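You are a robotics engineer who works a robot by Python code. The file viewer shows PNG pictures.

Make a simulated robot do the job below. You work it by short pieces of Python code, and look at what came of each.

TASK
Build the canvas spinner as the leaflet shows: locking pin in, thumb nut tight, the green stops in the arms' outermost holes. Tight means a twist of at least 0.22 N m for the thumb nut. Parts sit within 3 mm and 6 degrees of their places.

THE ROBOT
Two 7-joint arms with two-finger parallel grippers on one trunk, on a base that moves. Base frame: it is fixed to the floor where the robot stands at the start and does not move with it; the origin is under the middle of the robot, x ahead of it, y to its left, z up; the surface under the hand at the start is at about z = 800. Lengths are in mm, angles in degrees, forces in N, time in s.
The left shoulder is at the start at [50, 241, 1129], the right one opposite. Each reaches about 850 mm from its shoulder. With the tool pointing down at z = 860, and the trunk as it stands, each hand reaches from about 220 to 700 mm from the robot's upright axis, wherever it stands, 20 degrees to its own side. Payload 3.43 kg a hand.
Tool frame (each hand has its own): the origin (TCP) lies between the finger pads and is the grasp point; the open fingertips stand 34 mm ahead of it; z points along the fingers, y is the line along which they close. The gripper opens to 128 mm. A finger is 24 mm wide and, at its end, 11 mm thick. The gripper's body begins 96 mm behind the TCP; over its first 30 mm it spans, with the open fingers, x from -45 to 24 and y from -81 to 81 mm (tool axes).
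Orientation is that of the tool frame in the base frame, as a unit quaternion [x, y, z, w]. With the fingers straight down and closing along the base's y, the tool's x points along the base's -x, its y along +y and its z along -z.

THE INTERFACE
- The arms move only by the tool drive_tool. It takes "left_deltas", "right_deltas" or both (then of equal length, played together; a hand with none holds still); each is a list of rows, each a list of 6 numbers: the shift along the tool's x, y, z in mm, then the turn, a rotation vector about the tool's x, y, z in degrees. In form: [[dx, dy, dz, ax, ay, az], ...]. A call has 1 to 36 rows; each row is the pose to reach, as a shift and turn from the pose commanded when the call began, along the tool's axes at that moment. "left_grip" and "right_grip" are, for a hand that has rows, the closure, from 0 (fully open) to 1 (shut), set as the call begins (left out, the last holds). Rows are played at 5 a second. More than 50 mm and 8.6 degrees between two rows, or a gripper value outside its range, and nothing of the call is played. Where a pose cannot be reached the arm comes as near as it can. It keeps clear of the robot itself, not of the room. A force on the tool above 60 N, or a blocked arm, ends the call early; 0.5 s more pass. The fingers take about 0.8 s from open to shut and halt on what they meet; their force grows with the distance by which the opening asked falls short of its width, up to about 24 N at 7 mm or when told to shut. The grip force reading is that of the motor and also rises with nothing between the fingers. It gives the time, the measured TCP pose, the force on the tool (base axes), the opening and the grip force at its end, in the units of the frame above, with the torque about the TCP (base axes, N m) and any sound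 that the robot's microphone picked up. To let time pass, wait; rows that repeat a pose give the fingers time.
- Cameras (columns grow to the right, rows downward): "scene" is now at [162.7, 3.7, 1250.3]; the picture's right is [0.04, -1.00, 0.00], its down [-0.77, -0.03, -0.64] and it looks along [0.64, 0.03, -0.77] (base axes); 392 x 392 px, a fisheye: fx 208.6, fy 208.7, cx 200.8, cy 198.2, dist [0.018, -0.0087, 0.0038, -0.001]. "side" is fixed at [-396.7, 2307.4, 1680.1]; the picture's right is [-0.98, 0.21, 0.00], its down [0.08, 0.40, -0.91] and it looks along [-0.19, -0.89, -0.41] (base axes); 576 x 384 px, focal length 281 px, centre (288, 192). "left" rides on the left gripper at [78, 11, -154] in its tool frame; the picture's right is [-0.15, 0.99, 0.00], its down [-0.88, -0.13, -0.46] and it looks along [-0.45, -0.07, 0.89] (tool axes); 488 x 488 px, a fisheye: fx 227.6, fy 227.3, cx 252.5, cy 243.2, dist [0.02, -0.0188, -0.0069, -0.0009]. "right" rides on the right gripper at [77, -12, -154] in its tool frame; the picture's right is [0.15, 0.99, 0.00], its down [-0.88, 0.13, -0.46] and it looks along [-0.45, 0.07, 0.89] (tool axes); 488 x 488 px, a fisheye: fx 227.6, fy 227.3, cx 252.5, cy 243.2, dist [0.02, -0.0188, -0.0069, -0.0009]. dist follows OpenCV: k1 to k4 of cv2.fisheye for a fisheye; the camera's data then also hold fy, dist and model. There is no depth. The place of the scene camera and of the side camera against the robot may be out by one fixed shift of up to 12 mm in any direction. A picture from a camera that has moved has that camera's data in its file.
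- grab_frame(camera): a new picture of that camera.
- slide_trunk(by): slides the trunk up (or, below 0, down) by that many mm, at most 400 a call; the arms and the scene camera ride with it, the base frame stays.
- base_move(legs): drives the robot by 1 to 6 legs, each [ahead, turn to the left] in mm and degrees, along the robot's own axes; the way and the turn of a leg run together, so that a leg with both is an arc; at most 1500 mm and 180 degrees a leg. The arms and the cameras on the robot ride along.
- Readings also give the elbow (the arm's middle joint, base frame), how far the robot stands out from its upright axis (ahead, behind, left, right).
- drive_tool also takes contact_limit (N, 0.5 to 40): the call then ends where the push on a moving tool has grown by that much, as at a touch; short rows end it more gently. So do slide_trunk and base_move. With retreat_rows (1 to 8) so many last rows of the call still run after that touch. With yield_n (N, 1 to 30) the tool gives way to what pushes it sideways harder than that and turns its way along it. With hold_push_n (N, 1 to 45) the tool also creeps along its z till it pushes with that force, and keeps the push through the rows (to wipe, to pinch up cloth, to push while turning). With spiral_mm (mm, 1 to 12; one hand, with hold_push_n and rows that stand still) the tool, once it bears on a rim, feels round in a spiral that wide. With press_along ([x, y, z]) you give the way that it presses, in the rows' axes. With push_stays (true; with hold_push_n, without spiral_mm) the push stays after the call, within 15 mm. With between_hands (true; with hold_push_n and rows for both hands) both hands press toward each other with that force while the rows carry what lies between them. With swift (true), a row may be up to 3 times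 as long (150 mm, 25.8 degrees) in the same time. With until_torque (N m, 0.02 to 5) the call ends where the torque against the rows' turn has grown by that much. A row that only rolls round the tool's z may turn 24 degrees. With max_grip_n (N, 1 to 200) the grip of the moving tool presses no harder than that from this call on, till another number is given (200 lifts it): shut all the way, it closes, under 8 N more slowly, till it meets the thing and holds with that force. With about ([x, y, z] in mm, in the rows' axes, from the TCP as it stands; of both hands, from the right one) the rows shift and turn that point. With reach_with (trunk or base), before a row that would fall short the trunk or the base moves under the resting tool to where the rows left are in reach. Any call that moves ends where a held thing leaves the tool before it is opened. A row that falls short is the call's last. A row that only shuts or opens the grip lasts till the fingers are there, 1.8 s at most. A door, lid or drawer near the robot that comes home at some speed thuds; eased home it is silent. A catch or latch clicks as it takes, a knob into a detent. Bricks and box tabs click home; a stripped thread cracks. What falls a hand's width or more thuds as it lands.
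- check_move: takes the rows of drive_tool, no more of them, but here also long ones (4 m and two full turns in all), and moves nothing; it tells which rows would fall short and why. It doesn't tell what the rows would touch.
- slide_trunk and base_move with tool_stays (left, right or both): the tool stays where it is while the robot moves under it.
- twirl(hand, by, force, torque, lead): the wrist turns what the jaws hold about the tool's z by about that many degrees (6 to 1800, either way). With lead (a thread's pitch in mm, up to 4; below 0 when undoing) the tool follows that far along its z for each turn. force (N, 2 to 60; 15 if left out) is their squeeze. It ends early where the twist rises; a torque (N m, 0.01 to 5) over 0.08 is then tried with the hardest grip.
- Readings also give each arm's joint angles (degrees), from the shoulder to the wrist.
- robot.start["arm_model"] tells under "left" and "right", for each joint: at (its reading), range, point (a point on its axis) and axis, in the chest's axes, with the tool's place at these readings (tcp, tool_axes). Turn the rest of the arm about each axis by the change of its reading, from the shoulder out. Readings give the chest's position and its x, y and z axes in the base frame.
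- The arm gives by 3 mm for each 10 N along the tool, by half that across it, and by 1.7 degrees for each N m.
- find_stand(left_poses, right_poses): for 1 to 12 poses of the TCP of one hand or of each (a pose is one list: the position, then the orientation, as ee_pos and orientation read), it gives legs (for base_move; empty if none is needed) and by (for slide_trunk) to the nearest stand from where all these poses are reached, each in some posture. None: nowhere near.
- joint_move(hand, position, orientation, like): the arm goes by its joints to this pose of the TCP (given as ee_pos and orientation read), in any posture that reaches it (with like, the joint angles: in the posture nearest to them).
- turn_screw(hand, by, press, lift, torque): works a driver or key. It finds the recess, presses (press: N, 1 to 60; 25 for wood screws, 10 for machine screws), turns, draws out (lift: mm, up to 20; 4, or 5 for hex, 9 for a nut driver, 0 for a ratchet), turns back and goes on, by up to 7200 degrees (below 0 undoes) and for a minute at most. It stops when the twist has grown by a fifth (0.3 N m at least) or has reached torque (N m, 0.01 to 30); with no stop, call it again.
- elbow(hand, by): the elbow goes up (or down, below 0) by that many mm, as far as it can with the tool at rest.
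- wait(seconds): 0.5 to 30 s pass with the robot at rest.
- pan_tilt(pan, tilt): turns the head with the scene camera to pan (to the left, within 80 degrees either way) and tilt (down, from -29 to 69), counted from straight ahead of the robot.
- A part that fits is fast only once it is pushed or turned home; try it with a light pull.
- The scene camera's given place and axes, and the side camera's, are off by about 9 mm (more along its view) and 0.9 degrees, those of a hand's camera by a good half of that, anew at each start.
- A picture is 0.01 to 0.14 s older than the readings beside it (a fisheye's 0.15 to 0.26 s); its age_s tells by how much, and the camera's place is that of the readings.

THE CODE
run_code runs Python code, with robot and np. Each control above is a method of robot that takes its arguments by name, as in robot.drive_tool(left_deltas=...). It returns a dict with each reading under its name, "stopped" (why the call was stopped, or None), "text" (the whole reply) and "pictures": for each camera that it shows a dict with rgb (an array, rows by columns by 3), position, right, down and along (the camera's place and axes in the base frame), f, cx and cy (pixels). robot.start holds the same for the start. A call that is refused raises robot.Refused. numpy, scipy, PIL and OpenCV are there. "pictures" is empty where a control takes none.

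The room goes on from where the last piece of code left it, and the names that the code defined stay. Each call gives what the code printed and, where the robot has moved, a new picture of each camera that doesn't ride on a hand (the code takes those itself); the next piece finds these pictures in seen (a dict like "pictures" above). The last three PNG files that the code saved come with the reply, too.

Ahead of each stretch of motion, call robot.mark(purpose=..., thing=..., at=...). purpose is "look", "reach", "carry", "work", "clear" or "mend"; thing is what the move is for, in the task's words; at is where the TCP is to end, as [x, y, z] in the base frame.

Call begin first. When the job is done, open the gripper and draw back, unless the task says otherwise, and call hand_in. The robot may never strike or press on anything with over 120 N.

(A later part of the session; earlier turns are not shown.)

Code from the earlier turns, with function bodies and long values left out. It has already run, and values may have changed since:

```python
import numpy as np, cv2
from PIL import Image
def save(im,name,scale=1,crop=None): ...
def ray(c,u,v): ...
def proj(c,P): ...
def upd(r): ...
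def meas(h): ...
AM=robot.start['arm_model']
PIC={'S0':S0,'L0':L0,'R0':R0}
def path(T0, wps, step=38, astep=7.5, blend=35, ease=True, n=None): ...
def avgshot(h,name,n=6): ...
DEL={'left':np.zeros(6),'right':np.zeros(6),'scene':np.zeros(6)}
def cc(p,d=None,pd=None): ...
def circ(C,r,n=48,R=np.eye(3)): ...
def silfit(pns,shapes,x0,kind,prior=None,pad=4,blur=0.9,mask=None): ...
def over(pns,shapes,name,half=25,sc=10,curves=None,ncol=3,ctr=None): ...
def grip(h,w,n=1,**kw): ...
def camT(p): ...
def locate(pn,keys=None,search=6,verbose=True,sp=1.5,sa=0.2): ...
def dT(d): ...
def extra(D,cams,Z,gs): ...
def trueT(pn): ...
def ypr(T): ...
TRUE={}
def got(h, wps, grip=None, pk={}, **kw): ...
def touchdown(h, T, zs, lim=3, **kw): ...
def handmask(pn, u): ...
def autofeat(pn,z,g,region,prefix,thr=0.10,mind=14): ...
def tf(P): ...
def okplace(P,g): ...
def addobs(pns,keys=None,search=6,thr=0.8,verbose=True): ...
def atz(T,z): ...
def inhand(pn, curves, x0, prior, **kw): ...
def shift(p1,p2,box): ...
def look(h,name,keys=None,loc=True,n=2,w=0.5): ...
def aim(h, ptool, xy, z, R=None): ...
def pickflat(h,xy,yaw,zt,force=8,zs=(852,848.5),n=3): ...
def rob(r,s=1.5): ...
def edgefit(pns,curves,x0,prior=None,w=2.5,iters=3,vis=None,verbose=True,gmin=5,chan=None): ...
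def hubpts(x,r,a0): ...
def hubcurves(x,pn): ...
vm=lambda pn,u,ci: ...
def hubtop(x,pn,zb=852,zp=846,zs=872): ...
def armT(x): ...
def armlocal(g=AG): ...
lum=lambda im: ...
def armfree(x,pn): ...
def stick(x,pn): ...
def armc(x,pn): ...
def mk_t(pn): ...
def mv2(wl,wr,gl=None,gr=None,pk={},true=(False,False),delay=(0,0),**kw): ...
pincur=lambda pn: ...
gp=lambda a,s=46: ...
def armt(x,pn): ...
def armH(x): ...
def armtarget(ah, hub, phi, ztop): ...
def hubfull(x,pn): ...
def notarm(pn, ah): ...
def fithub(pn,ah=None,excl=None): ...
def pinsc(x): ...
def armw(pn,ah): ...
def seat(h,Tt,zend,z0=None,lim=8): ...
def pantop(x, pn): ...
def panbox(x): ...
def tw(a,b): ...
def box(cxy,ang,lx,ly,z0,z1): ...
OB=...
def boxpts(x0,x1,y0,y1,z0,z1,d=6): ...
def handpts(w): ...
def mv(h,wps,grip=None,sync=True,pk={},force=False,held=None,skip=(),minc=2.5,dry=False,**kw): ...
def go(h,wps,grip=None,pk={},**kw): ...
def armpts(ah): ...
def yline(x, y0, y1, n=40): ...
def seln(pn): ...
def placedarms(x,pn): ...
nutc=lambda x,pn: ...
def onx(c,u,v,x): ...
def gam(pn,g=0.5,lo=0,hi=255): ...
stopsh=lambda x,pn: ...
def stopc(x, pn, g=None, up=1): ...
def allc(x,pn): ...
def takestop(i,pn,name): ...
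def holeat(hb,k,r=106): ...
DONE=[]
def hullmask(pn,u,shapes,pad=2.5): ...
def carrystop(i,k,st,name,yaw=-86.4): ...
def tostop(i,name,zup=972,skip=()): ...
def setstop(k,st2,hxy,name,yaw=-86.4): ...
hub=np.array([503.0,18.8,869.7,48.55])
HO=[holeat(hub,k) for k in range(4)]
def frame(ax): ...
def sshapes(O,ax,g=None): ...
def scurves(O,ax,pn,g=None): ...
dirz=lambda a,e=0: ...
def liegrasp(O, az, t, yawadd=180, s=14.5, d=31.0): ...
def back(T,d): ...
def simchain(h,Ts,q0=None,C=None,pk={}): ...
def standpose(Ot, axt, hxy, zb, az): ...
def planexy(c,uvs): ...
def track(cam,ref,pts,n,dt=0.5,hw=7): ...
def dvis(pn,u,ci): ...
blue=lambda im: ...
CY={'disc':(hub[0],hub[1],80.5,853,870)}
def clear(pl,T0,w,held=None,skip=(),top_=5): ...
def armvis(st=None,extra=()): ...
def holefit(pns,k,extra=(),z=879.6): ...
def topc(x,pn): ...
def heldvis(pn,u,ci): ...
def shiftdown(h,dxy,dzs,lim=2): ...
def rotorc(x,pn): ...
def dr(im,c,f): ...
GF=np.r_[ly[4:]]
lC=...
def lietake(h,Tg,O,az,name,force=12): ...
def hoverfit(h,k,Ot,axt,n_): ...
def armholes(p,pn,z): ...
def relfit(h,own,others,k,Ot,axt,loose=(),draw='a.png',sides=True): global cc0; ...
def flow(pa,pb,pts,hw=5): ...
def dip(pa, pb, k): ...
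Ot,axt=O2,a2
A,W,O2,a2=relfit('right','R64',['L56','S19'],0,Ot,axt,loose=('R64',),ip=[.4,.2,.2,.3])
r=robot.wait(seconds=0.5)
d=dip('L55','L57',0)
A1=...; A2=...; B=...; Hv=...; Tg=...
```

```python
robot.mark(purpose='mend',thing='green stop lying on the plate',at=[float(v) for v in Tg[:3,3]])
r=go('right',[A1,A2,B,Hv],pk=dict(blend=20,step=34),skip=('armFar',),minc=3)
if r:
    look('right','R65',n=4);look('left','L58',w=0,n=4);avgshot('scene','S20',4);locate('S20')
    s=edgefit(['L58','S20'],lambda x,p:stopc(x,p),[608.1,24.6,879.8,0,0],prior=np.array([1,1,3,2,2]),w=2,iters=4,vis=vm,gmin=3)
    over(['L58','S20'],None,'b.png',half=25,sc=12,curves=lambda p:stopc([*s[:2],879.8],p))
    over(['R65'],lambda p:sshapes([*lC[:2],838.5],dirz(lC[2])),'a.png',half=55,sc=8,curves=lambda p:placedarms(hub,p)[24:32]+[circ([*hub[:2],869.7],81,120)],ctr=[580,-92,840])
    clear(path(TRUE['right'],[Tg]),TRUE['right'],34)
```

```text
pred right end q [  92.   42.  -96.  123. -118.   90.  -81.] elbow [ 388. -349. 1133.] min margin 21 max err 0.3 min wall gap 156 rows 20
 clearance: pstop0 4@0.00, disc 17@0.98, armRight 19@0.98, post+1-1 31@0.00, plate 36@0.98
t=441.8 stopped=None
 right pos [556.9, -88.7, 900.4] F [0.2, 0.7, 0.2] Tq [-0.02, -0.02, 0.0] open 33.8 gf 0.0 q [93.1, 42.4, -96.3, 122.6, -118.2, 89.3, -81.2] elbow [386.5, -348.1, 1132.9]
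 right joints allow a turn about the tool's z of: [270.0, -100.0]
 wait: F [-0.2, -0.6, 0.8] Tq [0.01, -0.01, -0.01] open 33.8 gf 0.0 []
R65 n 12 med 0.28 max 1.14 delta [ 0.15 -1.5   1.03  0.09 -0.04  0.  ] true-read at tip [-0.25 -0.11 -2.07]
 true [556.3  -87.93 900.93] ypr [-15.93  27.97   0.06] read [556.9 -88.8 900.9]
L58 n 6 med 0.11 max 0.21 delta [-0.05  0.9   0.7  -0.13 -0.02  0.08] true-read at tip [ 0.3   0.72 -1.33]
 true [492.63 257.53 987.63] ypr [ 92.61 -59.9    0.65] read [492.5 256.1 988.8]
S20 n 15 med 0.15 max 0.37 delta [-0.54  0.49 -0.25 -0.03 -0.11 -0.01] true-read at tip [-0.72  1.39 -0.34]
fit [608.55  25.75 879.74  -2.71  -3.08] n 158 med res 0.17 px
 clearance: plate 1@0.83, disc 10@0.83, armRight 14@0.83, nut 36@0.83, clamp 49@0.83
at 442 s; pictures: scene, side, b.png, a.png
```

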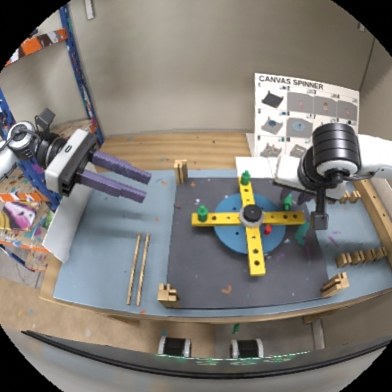

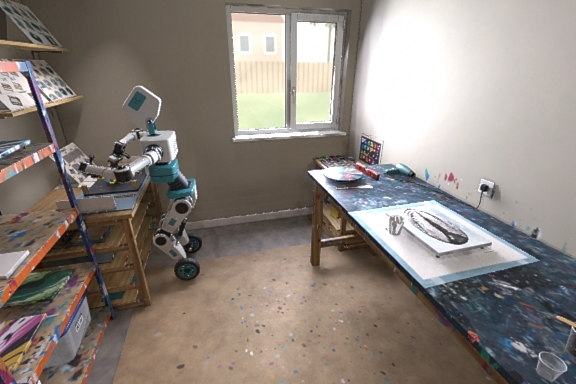

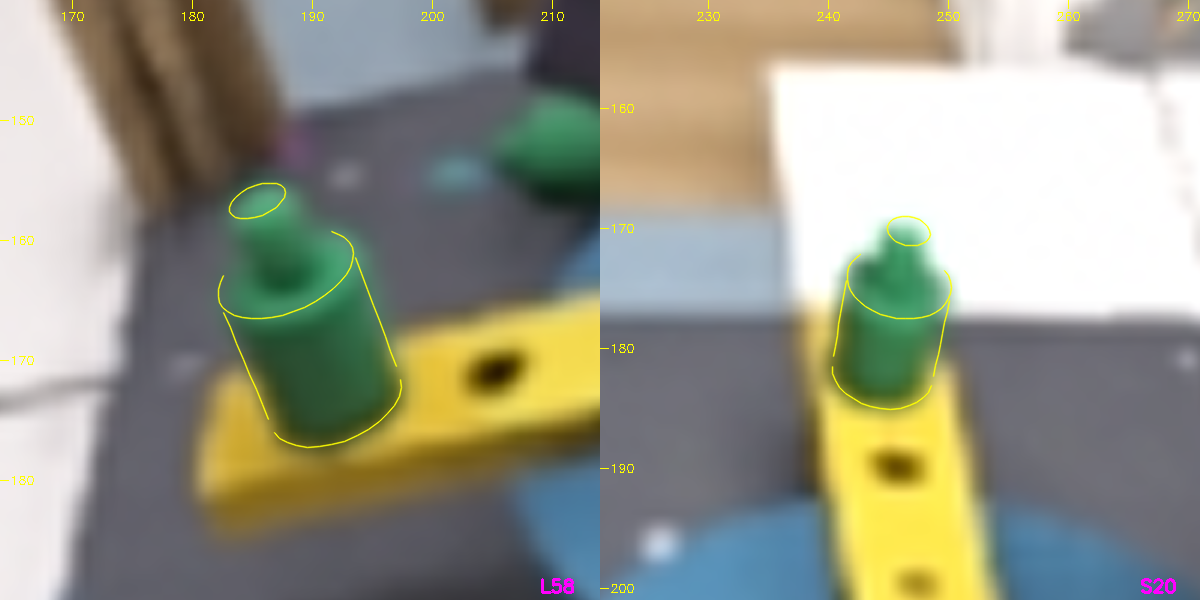

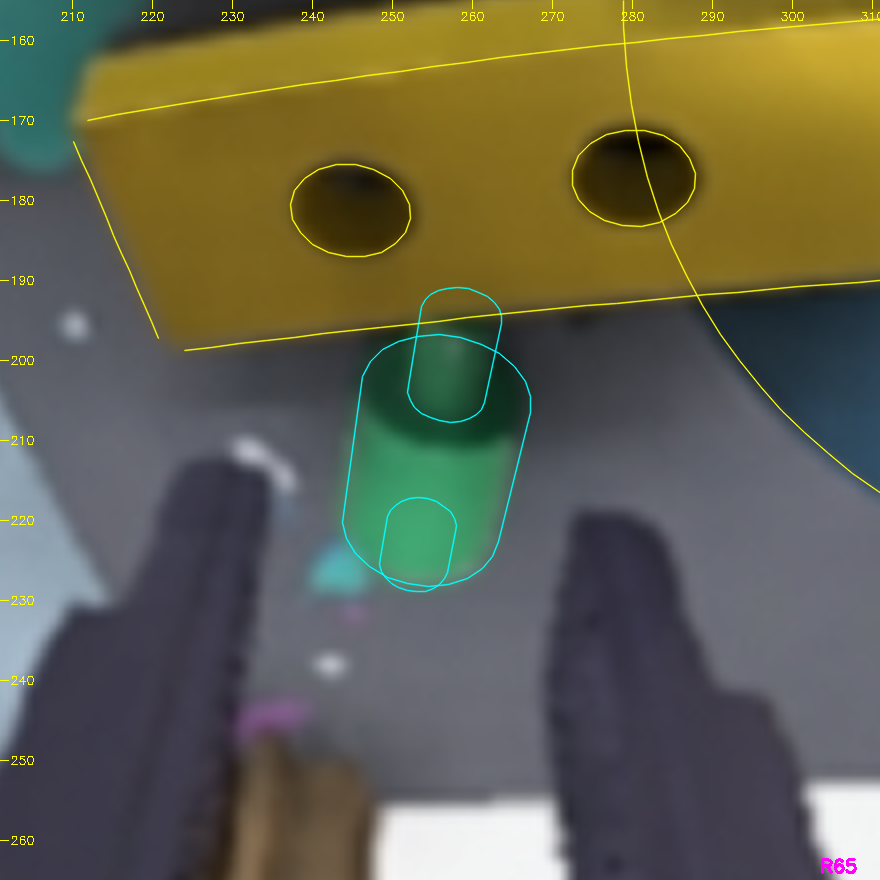

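```python
o=lietake('right',Tg,[lC[0]-0.3,lC[1]-0.4,838.5],lC[2],'R66')
if o:
    Ot,axt=o
    Tp=standpose(Ot,axt,HO[3],897,92);T0=meas('right')
    L1=T0.copy();L1[:3,3]+=[-3,-6,40];L2=T0.copy();L2[:3,3]+=[-10,-25,100];Bp=atz(Tp,Tp[2,3]+32)
    robot.mark(purpose='mend',thing='green stop, back into the right arm',at=[float(v) for v in standpose(Ot,axt,HO[3],881,92)[:3,3]])
    held=np.vstack(sshapes(Ot,axt))
    r=go('right',[L1,L2,Bp,Tp],pk=dict(blend=20,astep=7),held=held,skip=('plate',),minc=5)
    if r:
        O,ax=hoverfit('right',3,Ot,axt,('R67','L59','S21'))
        SAME=('S21',)
        A,W,O2,a2=relfit('right','R67',['S21','R65','R66'],3,Ot,axt,loose=('R67','R66'),ip=[1,.3,.4,.5],draw='b.png')
        save(PIC['L59'],'c.png',8,(190,110,300,220))
```

```text
t=444.5 stopped=None
 right pos [569.6, -88.8, 867.9] F [0.1, 0.1, 0.1] Tq [-0.02, -0.02, 0.03] open 33.8 gf 0.1 q [89.3, 41.5, -98.9, 119.3, -123.1, 85.6, -81.5] elbow [387.4, -346.3, 1114.7]
 right joints allow a turn about the tool's z of: [290.0, -110.0]
t=445.7 stopped=None
 right pos [570.0, -87.7, 865.8] F [-0.7, 0.0, 0.0] Tq [0.01, -0.03, 0.03] open 20.9 gf 10.8 q [89.3, 41.5, -98.8, 119.1, -123.0, 85.5, -81.6] elbow [387.4, -346.3, 1114.7]
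 right joints allow a turn about the tool's z of: [290.0, -110.0]
 wait: F [0.1, -0.3, -0.5] Tq [-0.01, 0.01, 0.0] open 20.9 gf 11.8 []
R66 n 9 med 0.21 max 0.55 delta [-0.06 -0.53  0.77  0.1   0.03 -0.02] true-read at tip [ 0.09 -0.03 -1.16]
 true [569.84 -88.78 865.72] ypr [-15.94  28.02   0.1 ] read [570.2 -87.6 865.8]
in hand [-13.02  -1.01  37.76] [ 0.88 -0.   -0.47]
 pred right end q [ 68.  73. -79. 101. -35.  62. -85.] elbow [ 250. -450. 1086.] min margin 22 max err 0.3 min wall gap 109 rows 20
 clearance: armRight 8@0.98, disc 16@0.00, nut 42@0.00, clamp 55@0.00, post+1-1 58@0.00
t=450.6 stopped=None
 right pos [509.8, -115.5, 927.3] F [-0.1, -1.0, -0.4] Tq [-0.02, 0.0, -0.02] open 20.9 gf 11.8 q [66.5, 72.8, -77.6, 100.4, -35.8, 62.4, -84.9] elbow [249.8, -449.4, 1089.6]
 right joints allow a turn about the tool's z of: [280.0, -90.0]
 wait: F [0.3, -0.3, 0.4] Tq [0.0, -0.03, -0.01] open 20.9 gf 11.4 []
R67 n 7 med 0.14 max 0.22 delta [ 0.47  1.57 -0.74 -0.23 -0.05  0.02] true-read at tip [ 0.63 -2.32 -0.76]
 true [ 511.12 -117.54  925.96] ypr [-88.08 -61.61  -0.18] read [ 509.7 -115.7  927.5]
L59 n 8 med 0.10 max 0.24 delta [-0.    1.36  0.6  -0.05 -0.03  0.09] true-read at tip [ 0.29  0.95 -1.33]
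 true [492.62 257.78 987.49] ypr [ 92.59 -59.97   0.64] read [492.5 256.1 988.8]
S21 n 21 med 0.17 max 0.64 delta [-0.77 -0.1  -0.3  -0.09 -0.07  0.05] true-read at tip [-0.84  1.39 -0.29]
predicted base [510.1  -90.53 896.56] [0.   0.01 1.  ]
hole [509.87 -86.86 273.6 ] base [510.49 -90.55 895.69] axis [ 0.   -0.01  1.  ] peg tip [510.47 -90.5  886.69] 
 correction [-0.59  3.63] hand delta [ 0.61 -0.46 -0.78  0.53  0.06  0.01] inhand delta [-0.22 -0.18  0.32  0.17]
at 451 s; pictures: scene, side, a.png, b.png, c.png
```

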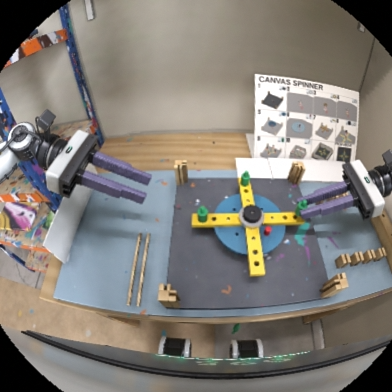

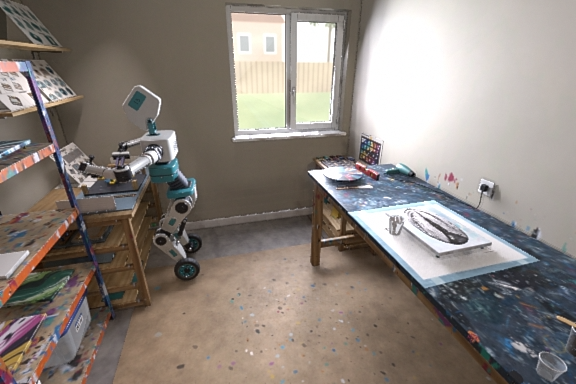

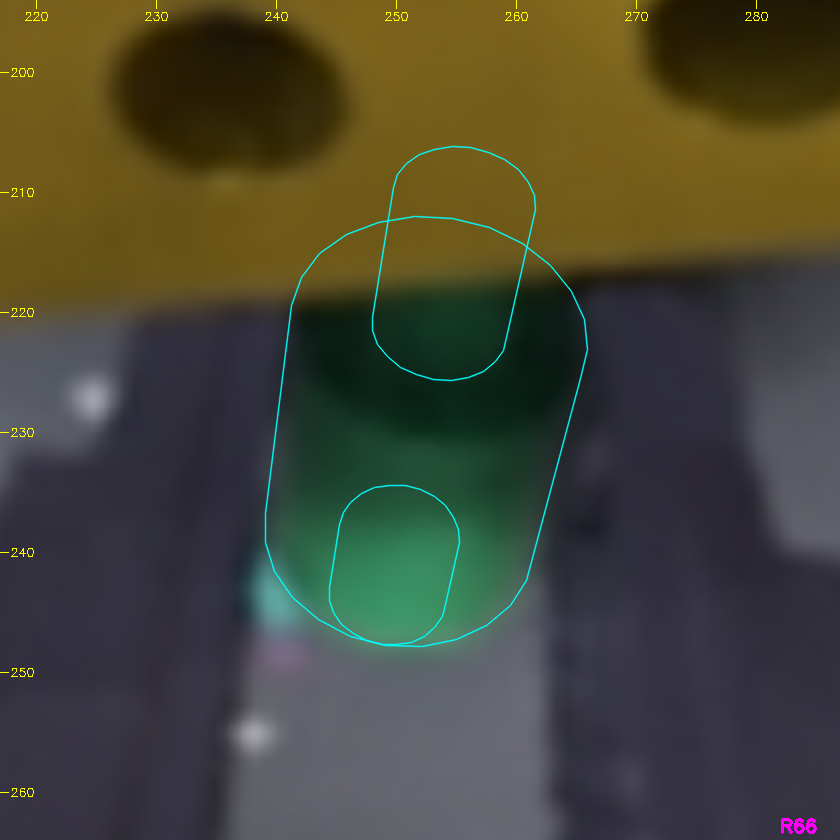

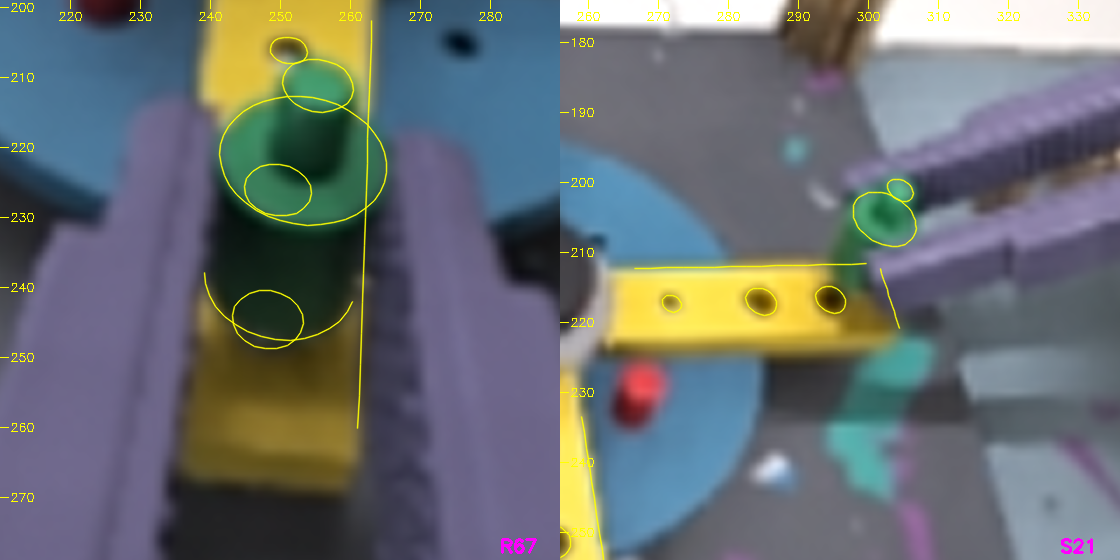

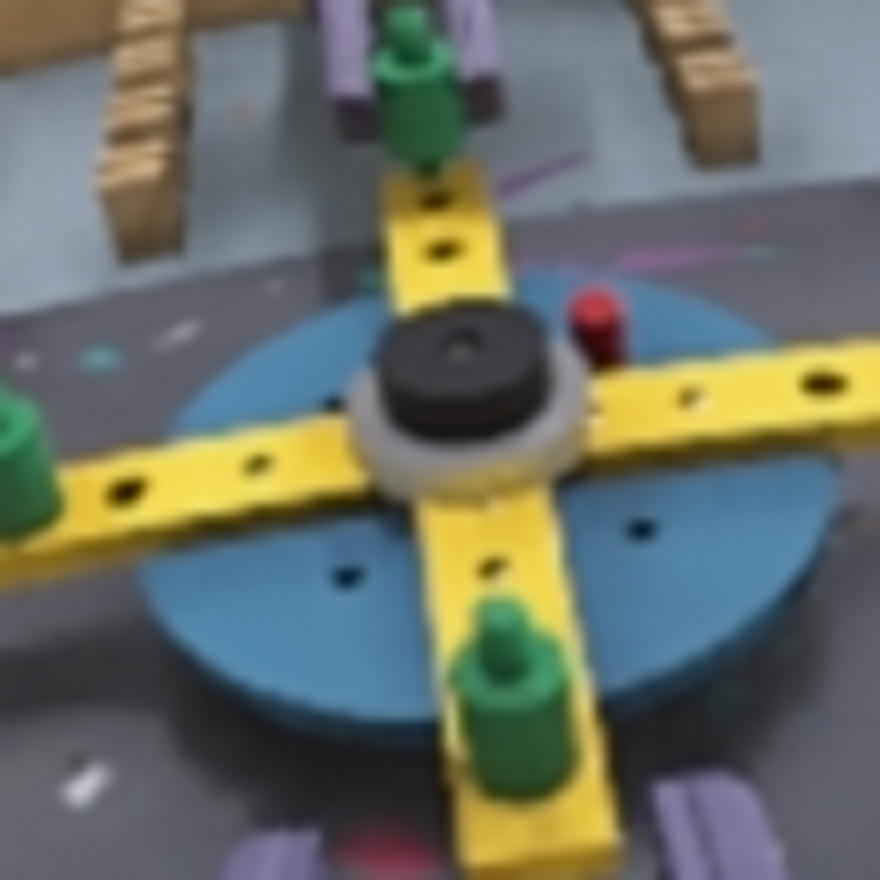

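```python
SAME=('S21','L59')
A,W,O2,a2=relfit('right','R67',['S21','L59','R65','R66'],3,Ot,axt,loose=('R67','R66'),ip=[1,.3,.4,.5],draw=None)
pg=(W@np.r_[O2-9*a2,1])[:3];cor=A[3,:2]-pg[:2]
TRUE['right']=W.copy();Ot,axt=O2,a2;dz=pg[2]-882.6
r=shiftdown('right',cor,[dz*.4,dz*.75,dz],lim=2)
O,ax=hoverfit('right',3,Ot,axt,('R68','L60','S22'))
SAME=('L60','S22')
A,W,O2,a2=relfit('right','R68',['L60','S22','R65','R66'],3,Ot,axt,loose=('R68','R66'),ip=[.4,.2,.2,.3])
```

```text
hole [509.86 -86.88 273.73] base [510.4  -90.69 896.08] axis [ 0. -0.  1.] peg tip [510.38 -90.66 887.08] 
 correction [-0.52  3.78] hand delta [ 0.56 -0.4  -0.51  0.41  0.06  0.07] inhand delta [-0.12 -0.19  0.11  0.17]
t=452.2 stopped=None
 right pos [509.3, -111.9, 921.8] F [-0.5, 0.3, -0.7] Tq [-0.01, -0.02, 0.01] open 20.9 gf 11.0 q [66.0, 72.5, -77.7, 100.8, -36.2, 61.6, -85.0] elbow [249.2, -449.9, 1087.2]
 right joints allow a turn about the tool's z of: [270.0, -90.0]
 wait: F [-0.6, -0.5, 0.0] Tq [0.01, 0.0, 0.0] open 20.9 gf 11.2 []
R68 no features
 true [ 508.23 -110.7   923.33] ypr [-88.13 -61.76  -0.32] read [ 509.4 -111.9  921.8]
L60 n 8 med 0.12 max 0.25 delta [ 0.01  1.46  0.63 -0.03 -0.03  0.09] true-read at tip [ 0.29  0.97 -1.37]
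 true [492.6  257.81 987.44] ypr [ 92.6  -59.99   0.65] read [492.5 256.  988.8]
S22 n 19 med 0.14 max 0.62 delta [-0.67  0.07 -0.26 -0.07 -0.08  0.04] true-read at tip [-0.81  1.36 -0.38]
predicted base [506.93 -83.58 893.84] [0. 0. 1.]
hole [509.82 -86.76 273.71] base [509.61 -86.94 892.08] axis [0. 0. 1.] peg tip [509.59 -86.94 883.08] 
 correction [0.23 0.18] hand delta [ 2.59 -3.4  -1.82 -0.01 -0.04 -0.05] inhand delta [0.09 0.04 0.   0.07]
at 453 s; pictures: scene, side, a.png
```

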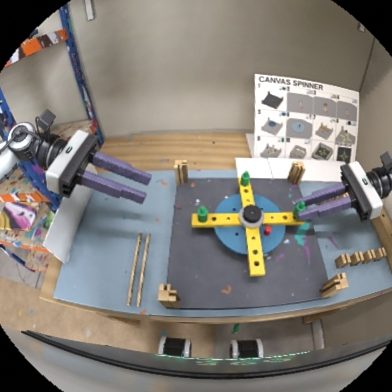

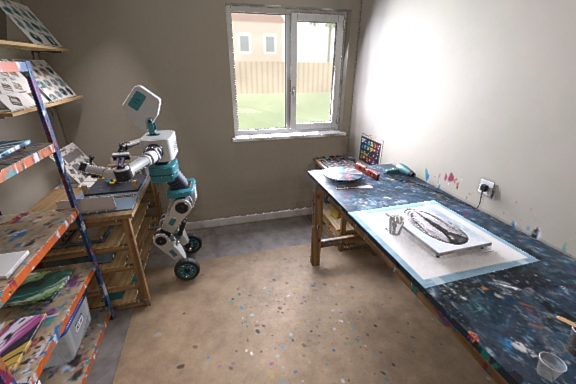

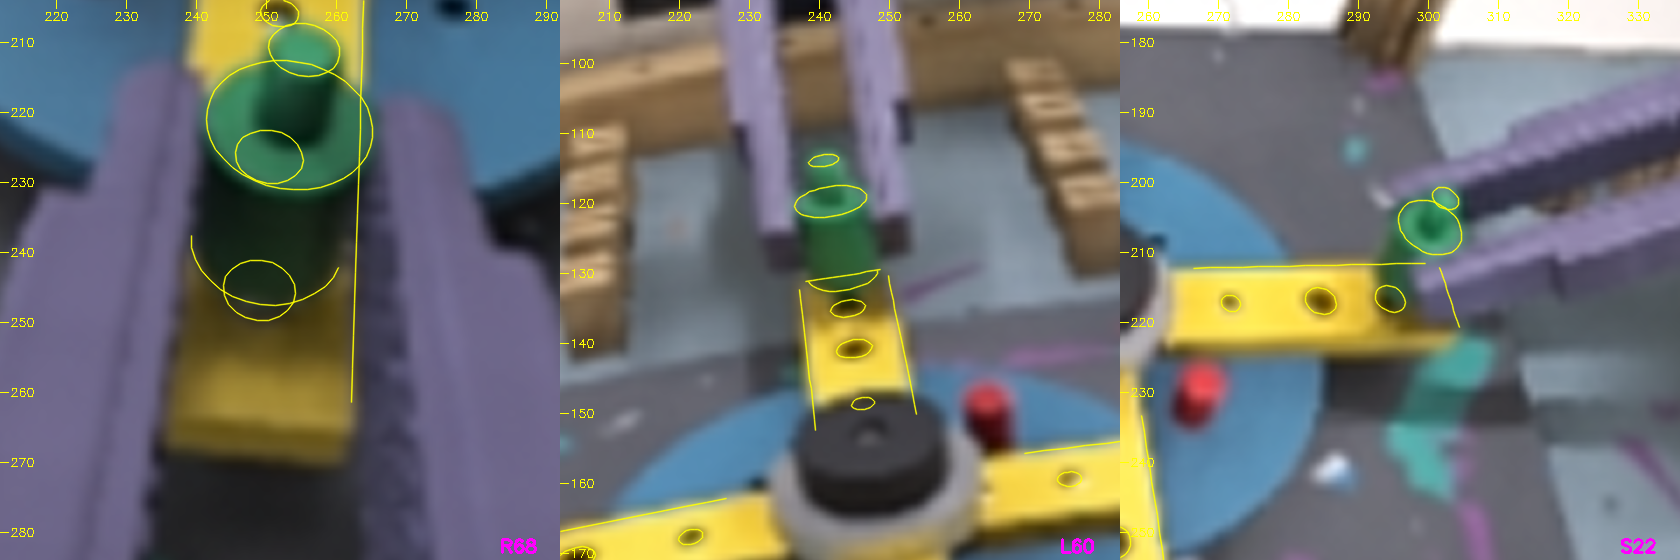

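```python
TRUE['right']=W.copy();Ot,axt=O2,a2
r=shiftdown('right',[0.2,0.15],[1.2,2.4,3.6,4.8,5.9],lim=2)
O,ax=hoverfit('right',3,Ot,axt,('R69','L61','S23'))
d=dip('L60','L61',3)
SAME=('L61','S23')
A,W,O2,a2=relfit('right','R69',['L61','S23'],3,Ot,axt,loose=('R69',),ip=[.4,.2,.2,.3])
zb=(W@np.r_[O2,1])[2]
if d.max()<0.7 and zb<887.3:
    TRUE['right']=W.copy();dz=zb-881.3
    r=shiftdown('right',[0,0],list(np.linspace(0,dz,5)[1:]),lim=2)
    r=robot.wait(seconds=0.5);upd(r);look('left','L62',w=0,n=4)
    d=dip('L60','L62',3)
```

```text
t=454.0 stopped=None
 right pos [509.8, -113.0, 916.1] F [0.5, 0.2, -0.9] Tq [-0.01, -0.01, 0.04] open 20.9 gf 10.8 q [65.4, 72.3, -77.9, 100.4, -36.2, 61.3, -85.7] elbow [250.6, -447.6, 1083.6]
 right joints allow a turn about the tool's z of: [270.0, -90.0]
 wait: F [-0.8, -0.2, -0.9] Tq [-0.02, -0.02, 0.0] open 20.9 gf 10.9 []
R69 n 4 med 0.14 max 0.18 delta [ 0.78  2.5   1.09 -0.18  0.05  0.01] true-read at tip [ 1.51 -1.82 -2.57]
 true [ 510.41 -114.24  916.21] ypr [-88.06 -61.68  -0.15] read [ 509.7 -113.   916. ]
L61 n 8 med 0.11 max 0.25 delta [-0.01  1.46  0.59 -0.03 -0.03  0.1 ] true-read at tip [ 0.28  1.   -1.34]
 true [492.61 257.83 987.47] ypr [ 92.58 -59.99   0.65] read [492.5 256.1 988.8]
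S23 n 19 med 0.14 max 0.63 delta [-0.61 -0.   -0.27 -0.08 -0.09  0.03] true-read at tip [-0.79  1.34 -0.36]
predicted base [509.24 -87.12 886.75] [0. 0. 1.]
 dip mm [([584, 24], 0.0), ([498, 100], 0.0), ([422, 14], 0.0), ([397, 12], 0.0), ([508, -62], 0.0)]
hole [509.68 -87.02 273.52] base [509.73 -87.27 886.02] axis [ 0.   -0.01  1.  ] peg tip [509.69 -87.22 877.02] 
 correction [-0.01  0.2 ] hand delta [ 0.6  -0.39 -0.67  0.27  0.14  0.12] inhand delta [-0.12  0.01  0.18  0.1 ]
t=455.7 stopped=None
 right pos [509.2, -111.2, 910.7] F [-0.1, 0.2, -0.3] Tq [-0.04, 0.01, 0.01] open 20.9 gf 12.0 q [64.7, 72.0, -78.0, 100.1, -36.2, 61.0, -86.5] elbow [253.2, -446.2, 1082.5]
 right joints allow a turn about the tool's z of: [270.0, -90.0]
L62 n 8 med 0.11 max 0.24 delta [-0.08  1.45  0.59 -0.04 -0.02  0.1 ] true-read at tip [ 0.33  0.99 -1.34]
 true [492.65 257.82 987.48] ypr [ 92.59 -59.98   0.66] read [492.5 256.1 988.8]
 dip mm [([584, 24], 0.0), ([498, 100], 0.0), ([422, 14], 0.0), ([397, 12], 0.0), ([508, -62], -0.1)]
at 456 s; pictures: scene, side, a.png
```

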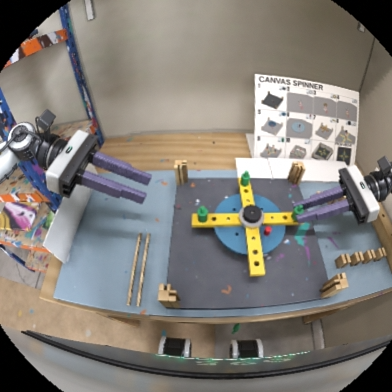

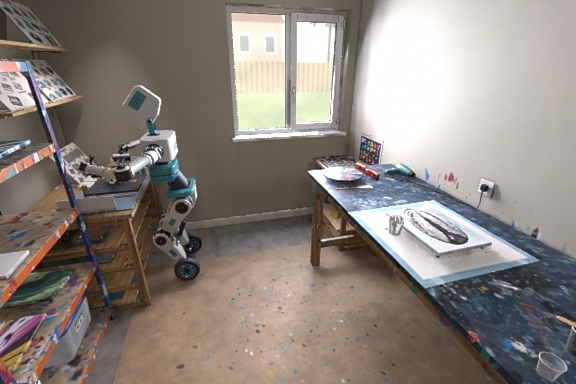

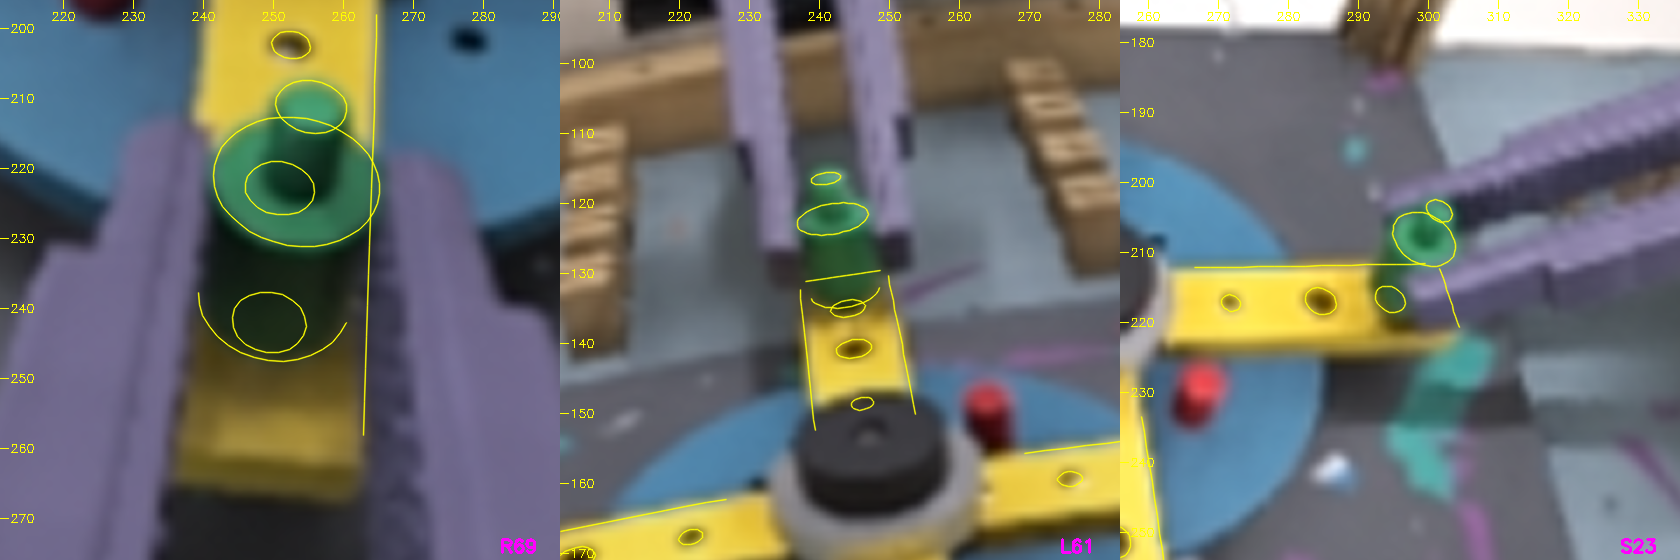

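```python
robot.mark(purpose='clear',thing='green stop',at=[505,-200,1010])
grip('right',36)
DONE.append(3);CY['pstop3']=(509.7,-87,11,880,920)
T0=meas('right');A1=back(T0,42);A1[2,3]+=4;A2=back(T0,70);A2[2,3]+=65
r=go('right',[A1,A2],pk=dict(blend=20,step=30),skip=('armRight',),minc=3)
look('right','R70',n=4);look('left','L63',w=0,n=4);avgshot('scene','S24',16);locate('S24')
s=edgefit(['R70','L63','S24'],lambda x,p:stopc(x,p),[509.7,-87,879.8,0,0],prior=np.array([1,1,3,2,2]),w=2,iters=4,vis=vm,gmin=3)
for az in (-33,147):
    x0=np.r_[np.array([352,-66])-13*dirz(az)[:2],az]
    x=silfit(['S24'],lambda x,p:sshapes([x[0],x[1],11],dirz(x[2]),GF),x0,'green',prior=np.r_[20,20,20],pad=4,blur=0.8);print(x)
    over(['S24'],lambda p:sshapes([x[0],x[1],11],dirz(x[2]),GF),'a%d.png'%(az>0),half=12,sc=30)
print(AM['right'])
```

```text
t=456.8 stopped=None
 right pos [509.2, -111.3, 910.8] F [0.3, 0.4, -0.6] Tq [0.0, 0.02, 0.02] open 35.9 gf 0.2 q [64.7, 72.0, -78.0, 100.1, -36.2, 61.0, -86.5] elbow [253.2, -446.2, 1082.5]
 right joints allow a turn about the tool's z of: [270.0, -90.0]
 pred right end q [ 74.  78. -72.  96. -33.  77. -80.] elbow [ 229. -459. 1108.] min margin 38 max err 0.2 min wall gap 102 rows 6
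 clearance: pstop3 6@0.00, disc 34@0.00, plate 59@0.00, lockpin 61@0.00, clamp 73@0.00
t=458.3 stopped=None
 right pos [512.8, -172.1, 1009.5] F [0.2, 1.0, -1.0] Tq [-0.03, -0.04, 0.01] open 35.9 gf 0.2 q [72.5, 77.5, -70.4, 95.6, -33.3, 76.8, -79.3] elbow [230.1, -457.5, 1106.3]
 right joints allow a turn about the tool's z of: [260.0, -90.0]
 wait: F [0.2, -0.1, 0.6] Tq [0.01, 0.0, 0.01] open 35.9 gf 0.1 []
R70 n 4 med 0.11 max 0.11 delta [ 1.06  1.49 -1.84 -0.21  0.12 -0.03] true-read at tip [ 1.77 -2.68  0.39]
 true [ 513.31 -175.44 1008.14] ypr [-87.97 -61.69   0.02] read [ 512.6 -172.  1009.3]
L63 n 8 med 0.11 max 0.24 delta [ 0.    1.52  0.65 -0.03 -0.02  0.09] true-read at tip [ 0.27  1.01 -1.43]
 true [492.6  257.84 987.49] ypr [ 92.6  -59.99   0.66] read [492.5 256.  988.8]
S24 n 20 med 0.12 max 2.31 delta [-0.5   0.3  -0.09 -0.04 -0.1   0.01] true-read at tip [-0.55  1.31 -0.5 ]
fit [509.62 -87.13 879.09  -0.29  -0.63] n 206 med res 0.22 px
[339.12 -54.25 -32.37]
[364.65 -70.28 148.39]
{'at': [-21.26, 136.56, 43.32, 96.64, -45.92, 95.51, -144.7], 'range': [[-66.0, 170.0], [-23.0, 147.0], [-147.0, 147.0], [2.0, 144.0], [-164.0, 164.0], [-115.0, 115.0], [-172.0, 172.0]], 'point': [[50.0, -176.8, 0.0], [50.0, -241.2, 0.0], [74.5, -305.1, 62.9], [148.6, -444.3, 213.3], [233.8, -401.7, 236.4], [399.6, -284.5, 256.1], [399.7, -284.5, 201.1]], 'axis': [[0.0, -1.0, 0.0], [-0.932, 0.0, 0.3625], [0.2632, -0.6875, 0.6767], [-0.4581, 0.5283, 0.7149], [0.8129, 0.5744, 0.0965], [-0.5771, 0.8167, -0.0001], [0.0004, 0.0001, -1.0]], 'slides': [False, False, False, False, False, False, False], 'tcp': [399.7, -284.5, 20.1], 'tool_axes': [[-1.0, 0.001, -0.0004], [0.001, 1.0, 0.0001], [0.0004, 0.0001, -1.0]]}
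at 459 s; pictures: scene, side, a0.png, a1.png
```

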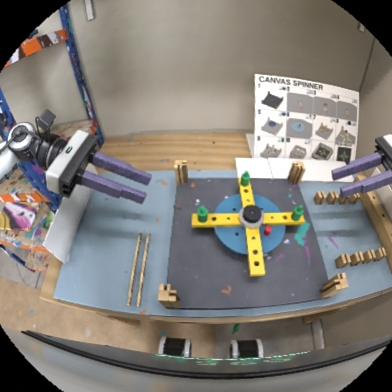

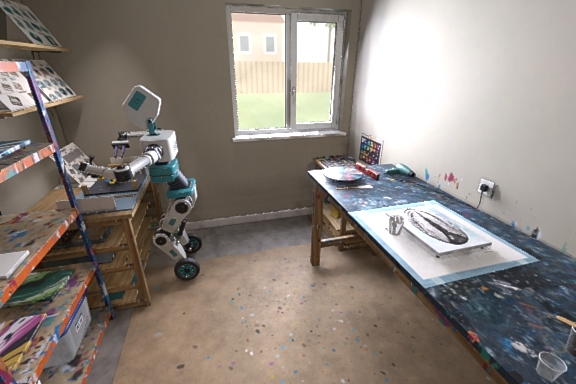

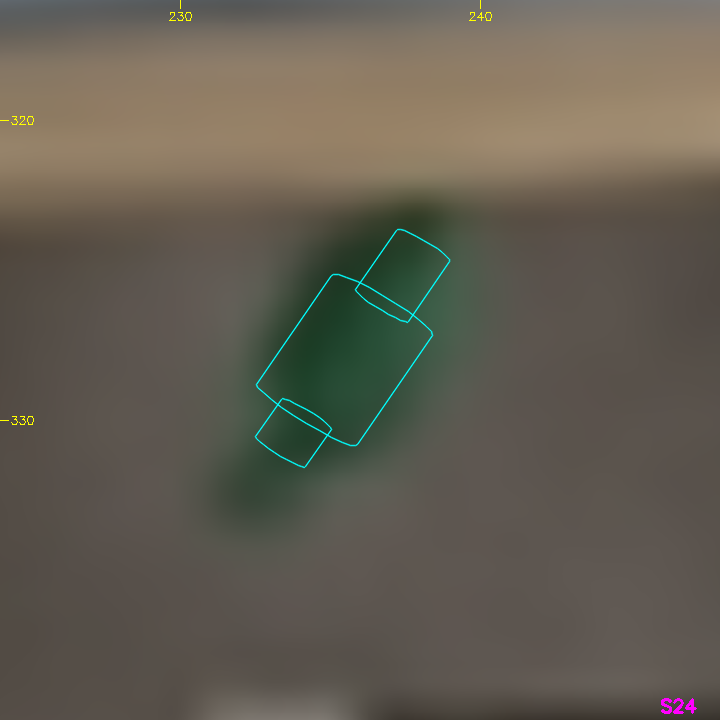

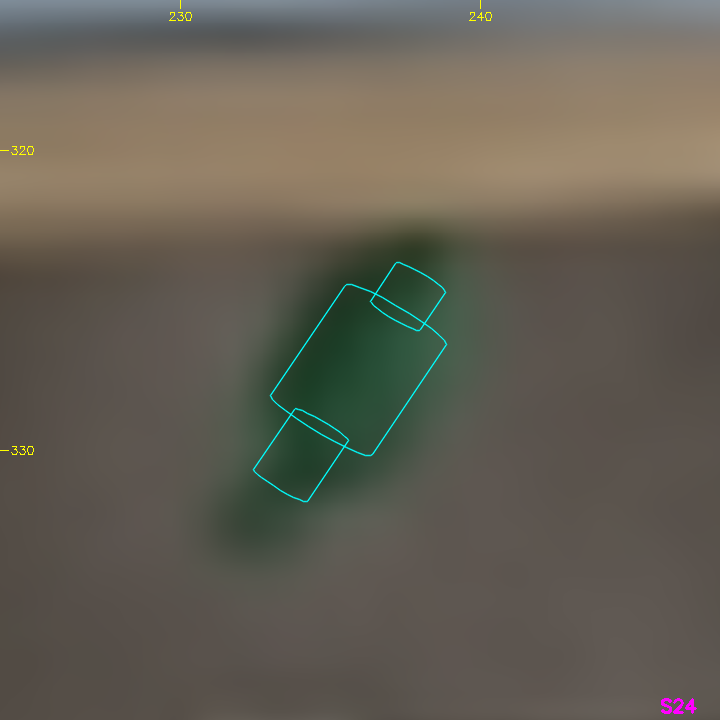

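```python
ps=avgshot('side','D2',12)
print([k for k in PIC if PIC[k].get('cam')=='side'], 'side' in DEL)
cs=cc('S24');d=ray(cs,235.5,328)
zs=np.arange(0,800,100);P=np.array([cs['position']+d*(z-cs['position'][2])/d[2] for z in zs]);uv=proj(ps,P)
for p,u in zip(P,uv): print(p.round(),u.round(1))
def big(im,u0,v0,u1,v1,sc,g=0.6):
    a=(np.clip(im[v0:v1,u0:u1].astype(float)/200,0,1)**g*255).astype(np.uint8);return cv2.resize(a,None,fx=sc,fy=sc,interpolation=cv2.INTER_CUBIC)
A=big(ps['rgb'],130,185,190,275,11);B=big(robot.start['pictures']['side']['rgb'],130,185,190,275,11)
for u,z in zip(uv,zs): cv2.circle(A,(int((u[0]+.5-130)*11),int((u[1]+.5-185)*11)),4,(255,0,0),1)
Image.fromarray(np.hstack([A,B])).save('a.png')
```

```text
['D1', 'D2'] False
[351. -63.   0.] [158.9 261.1]
[342. -50. 100.] [157.6 253. ]
[333. -37. 200.] [156.3 244.7]
[325. -24. 300.] [154.8 236. ]
[316. -11. 400.] [153.4 227. ]
[307.   2. 500.] [151.9 217.6]
[298.  15. 600.] [150.3 207.8]
[290.  28. 700.] [148.6 197.6]
at 459 s; pictures: a.png
```

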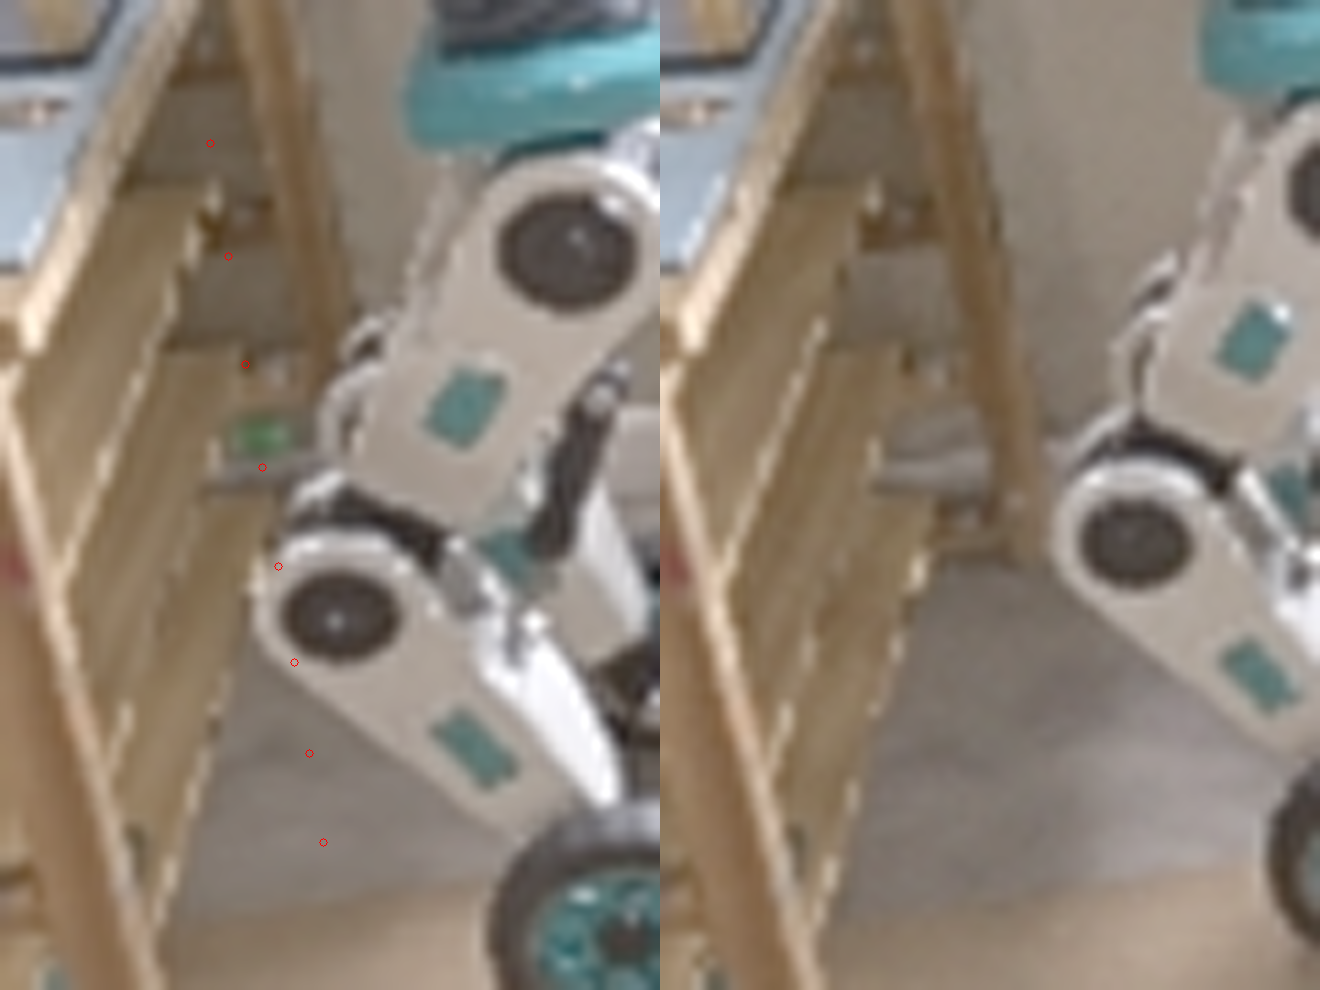

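```python
robot.mark(purpose='mend',thing='green stop under the table',at=[290,10,455])
r=robot.base_move(legs=[[-250,0]]);upd(r);print(r['text'])
r=robot.wait(seconds=0.5);upd(r)
avgshot('scene','S25',10);locate('S25',search=10);avgshot('side','D3',8)
save(PIC['S25'],'a.png',3)
Image.fromarray(big(PIC['D3']['rgb'],120,185,230,300,9)).save('b.png')
```

```text
time: 460.9
left_ee_pos: [242.6, 250.9, 990.3]
left_orientation: [0.624, -0.6, 0.359, 0.349]
left_ft_force: [-0.6, 0.7, -0.4]
left_torque: [-0.03, 0.03, -0.01]
left_opening: 36.0
left_gripper_force: 0.1
left_joint angles: [74.1, 72.9, -75.0, 109.4, -40.5, 59.9, -68.4]
left_elbow: [-25.8, 609.8, 1098.5]
right_ee_pos: [263.7, -178.2, 1008.4]
right_orientation: [0.594, 0.62, 0.354, -0.372]
right_ft_force: [-0.2, -1.0, -0.5]
right_torque: [0.02, -0.02, 0.01]
right_opening: 35.9
right_gripper_force: 0.0
right_joint angles: [72.5, 77.6, -70.5, 95.6, -33.3, 76.8, -79.4]
right_elbow: [-15.2, -465.5, 1107.0]
trunk travel left (down, up): [-297.0, 104.0]
robot x, y, heading: [-168.1, 74.6, 2.0]
stands out: [489.0, 280.0, 596.0, 598.0]
chest position: [-166.5, 71.5, 1126.1]
chest axes: [[0.9996, 0.0296, 0.0003], [-0.0296, 0.9996, 0.0], [-0.0003, 0.0, 1.0]]
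head pan, tilt: [2.3, 50.2]
S25 n 5 med 0.20 max 0.70 delta [-0.07  0.32  0.44 -0.04 -0.1  -0.09] true-read at tip [ 0.19  1.24 -0.86]
at 461 s; pictures: scene, side, a.png, b.png
```

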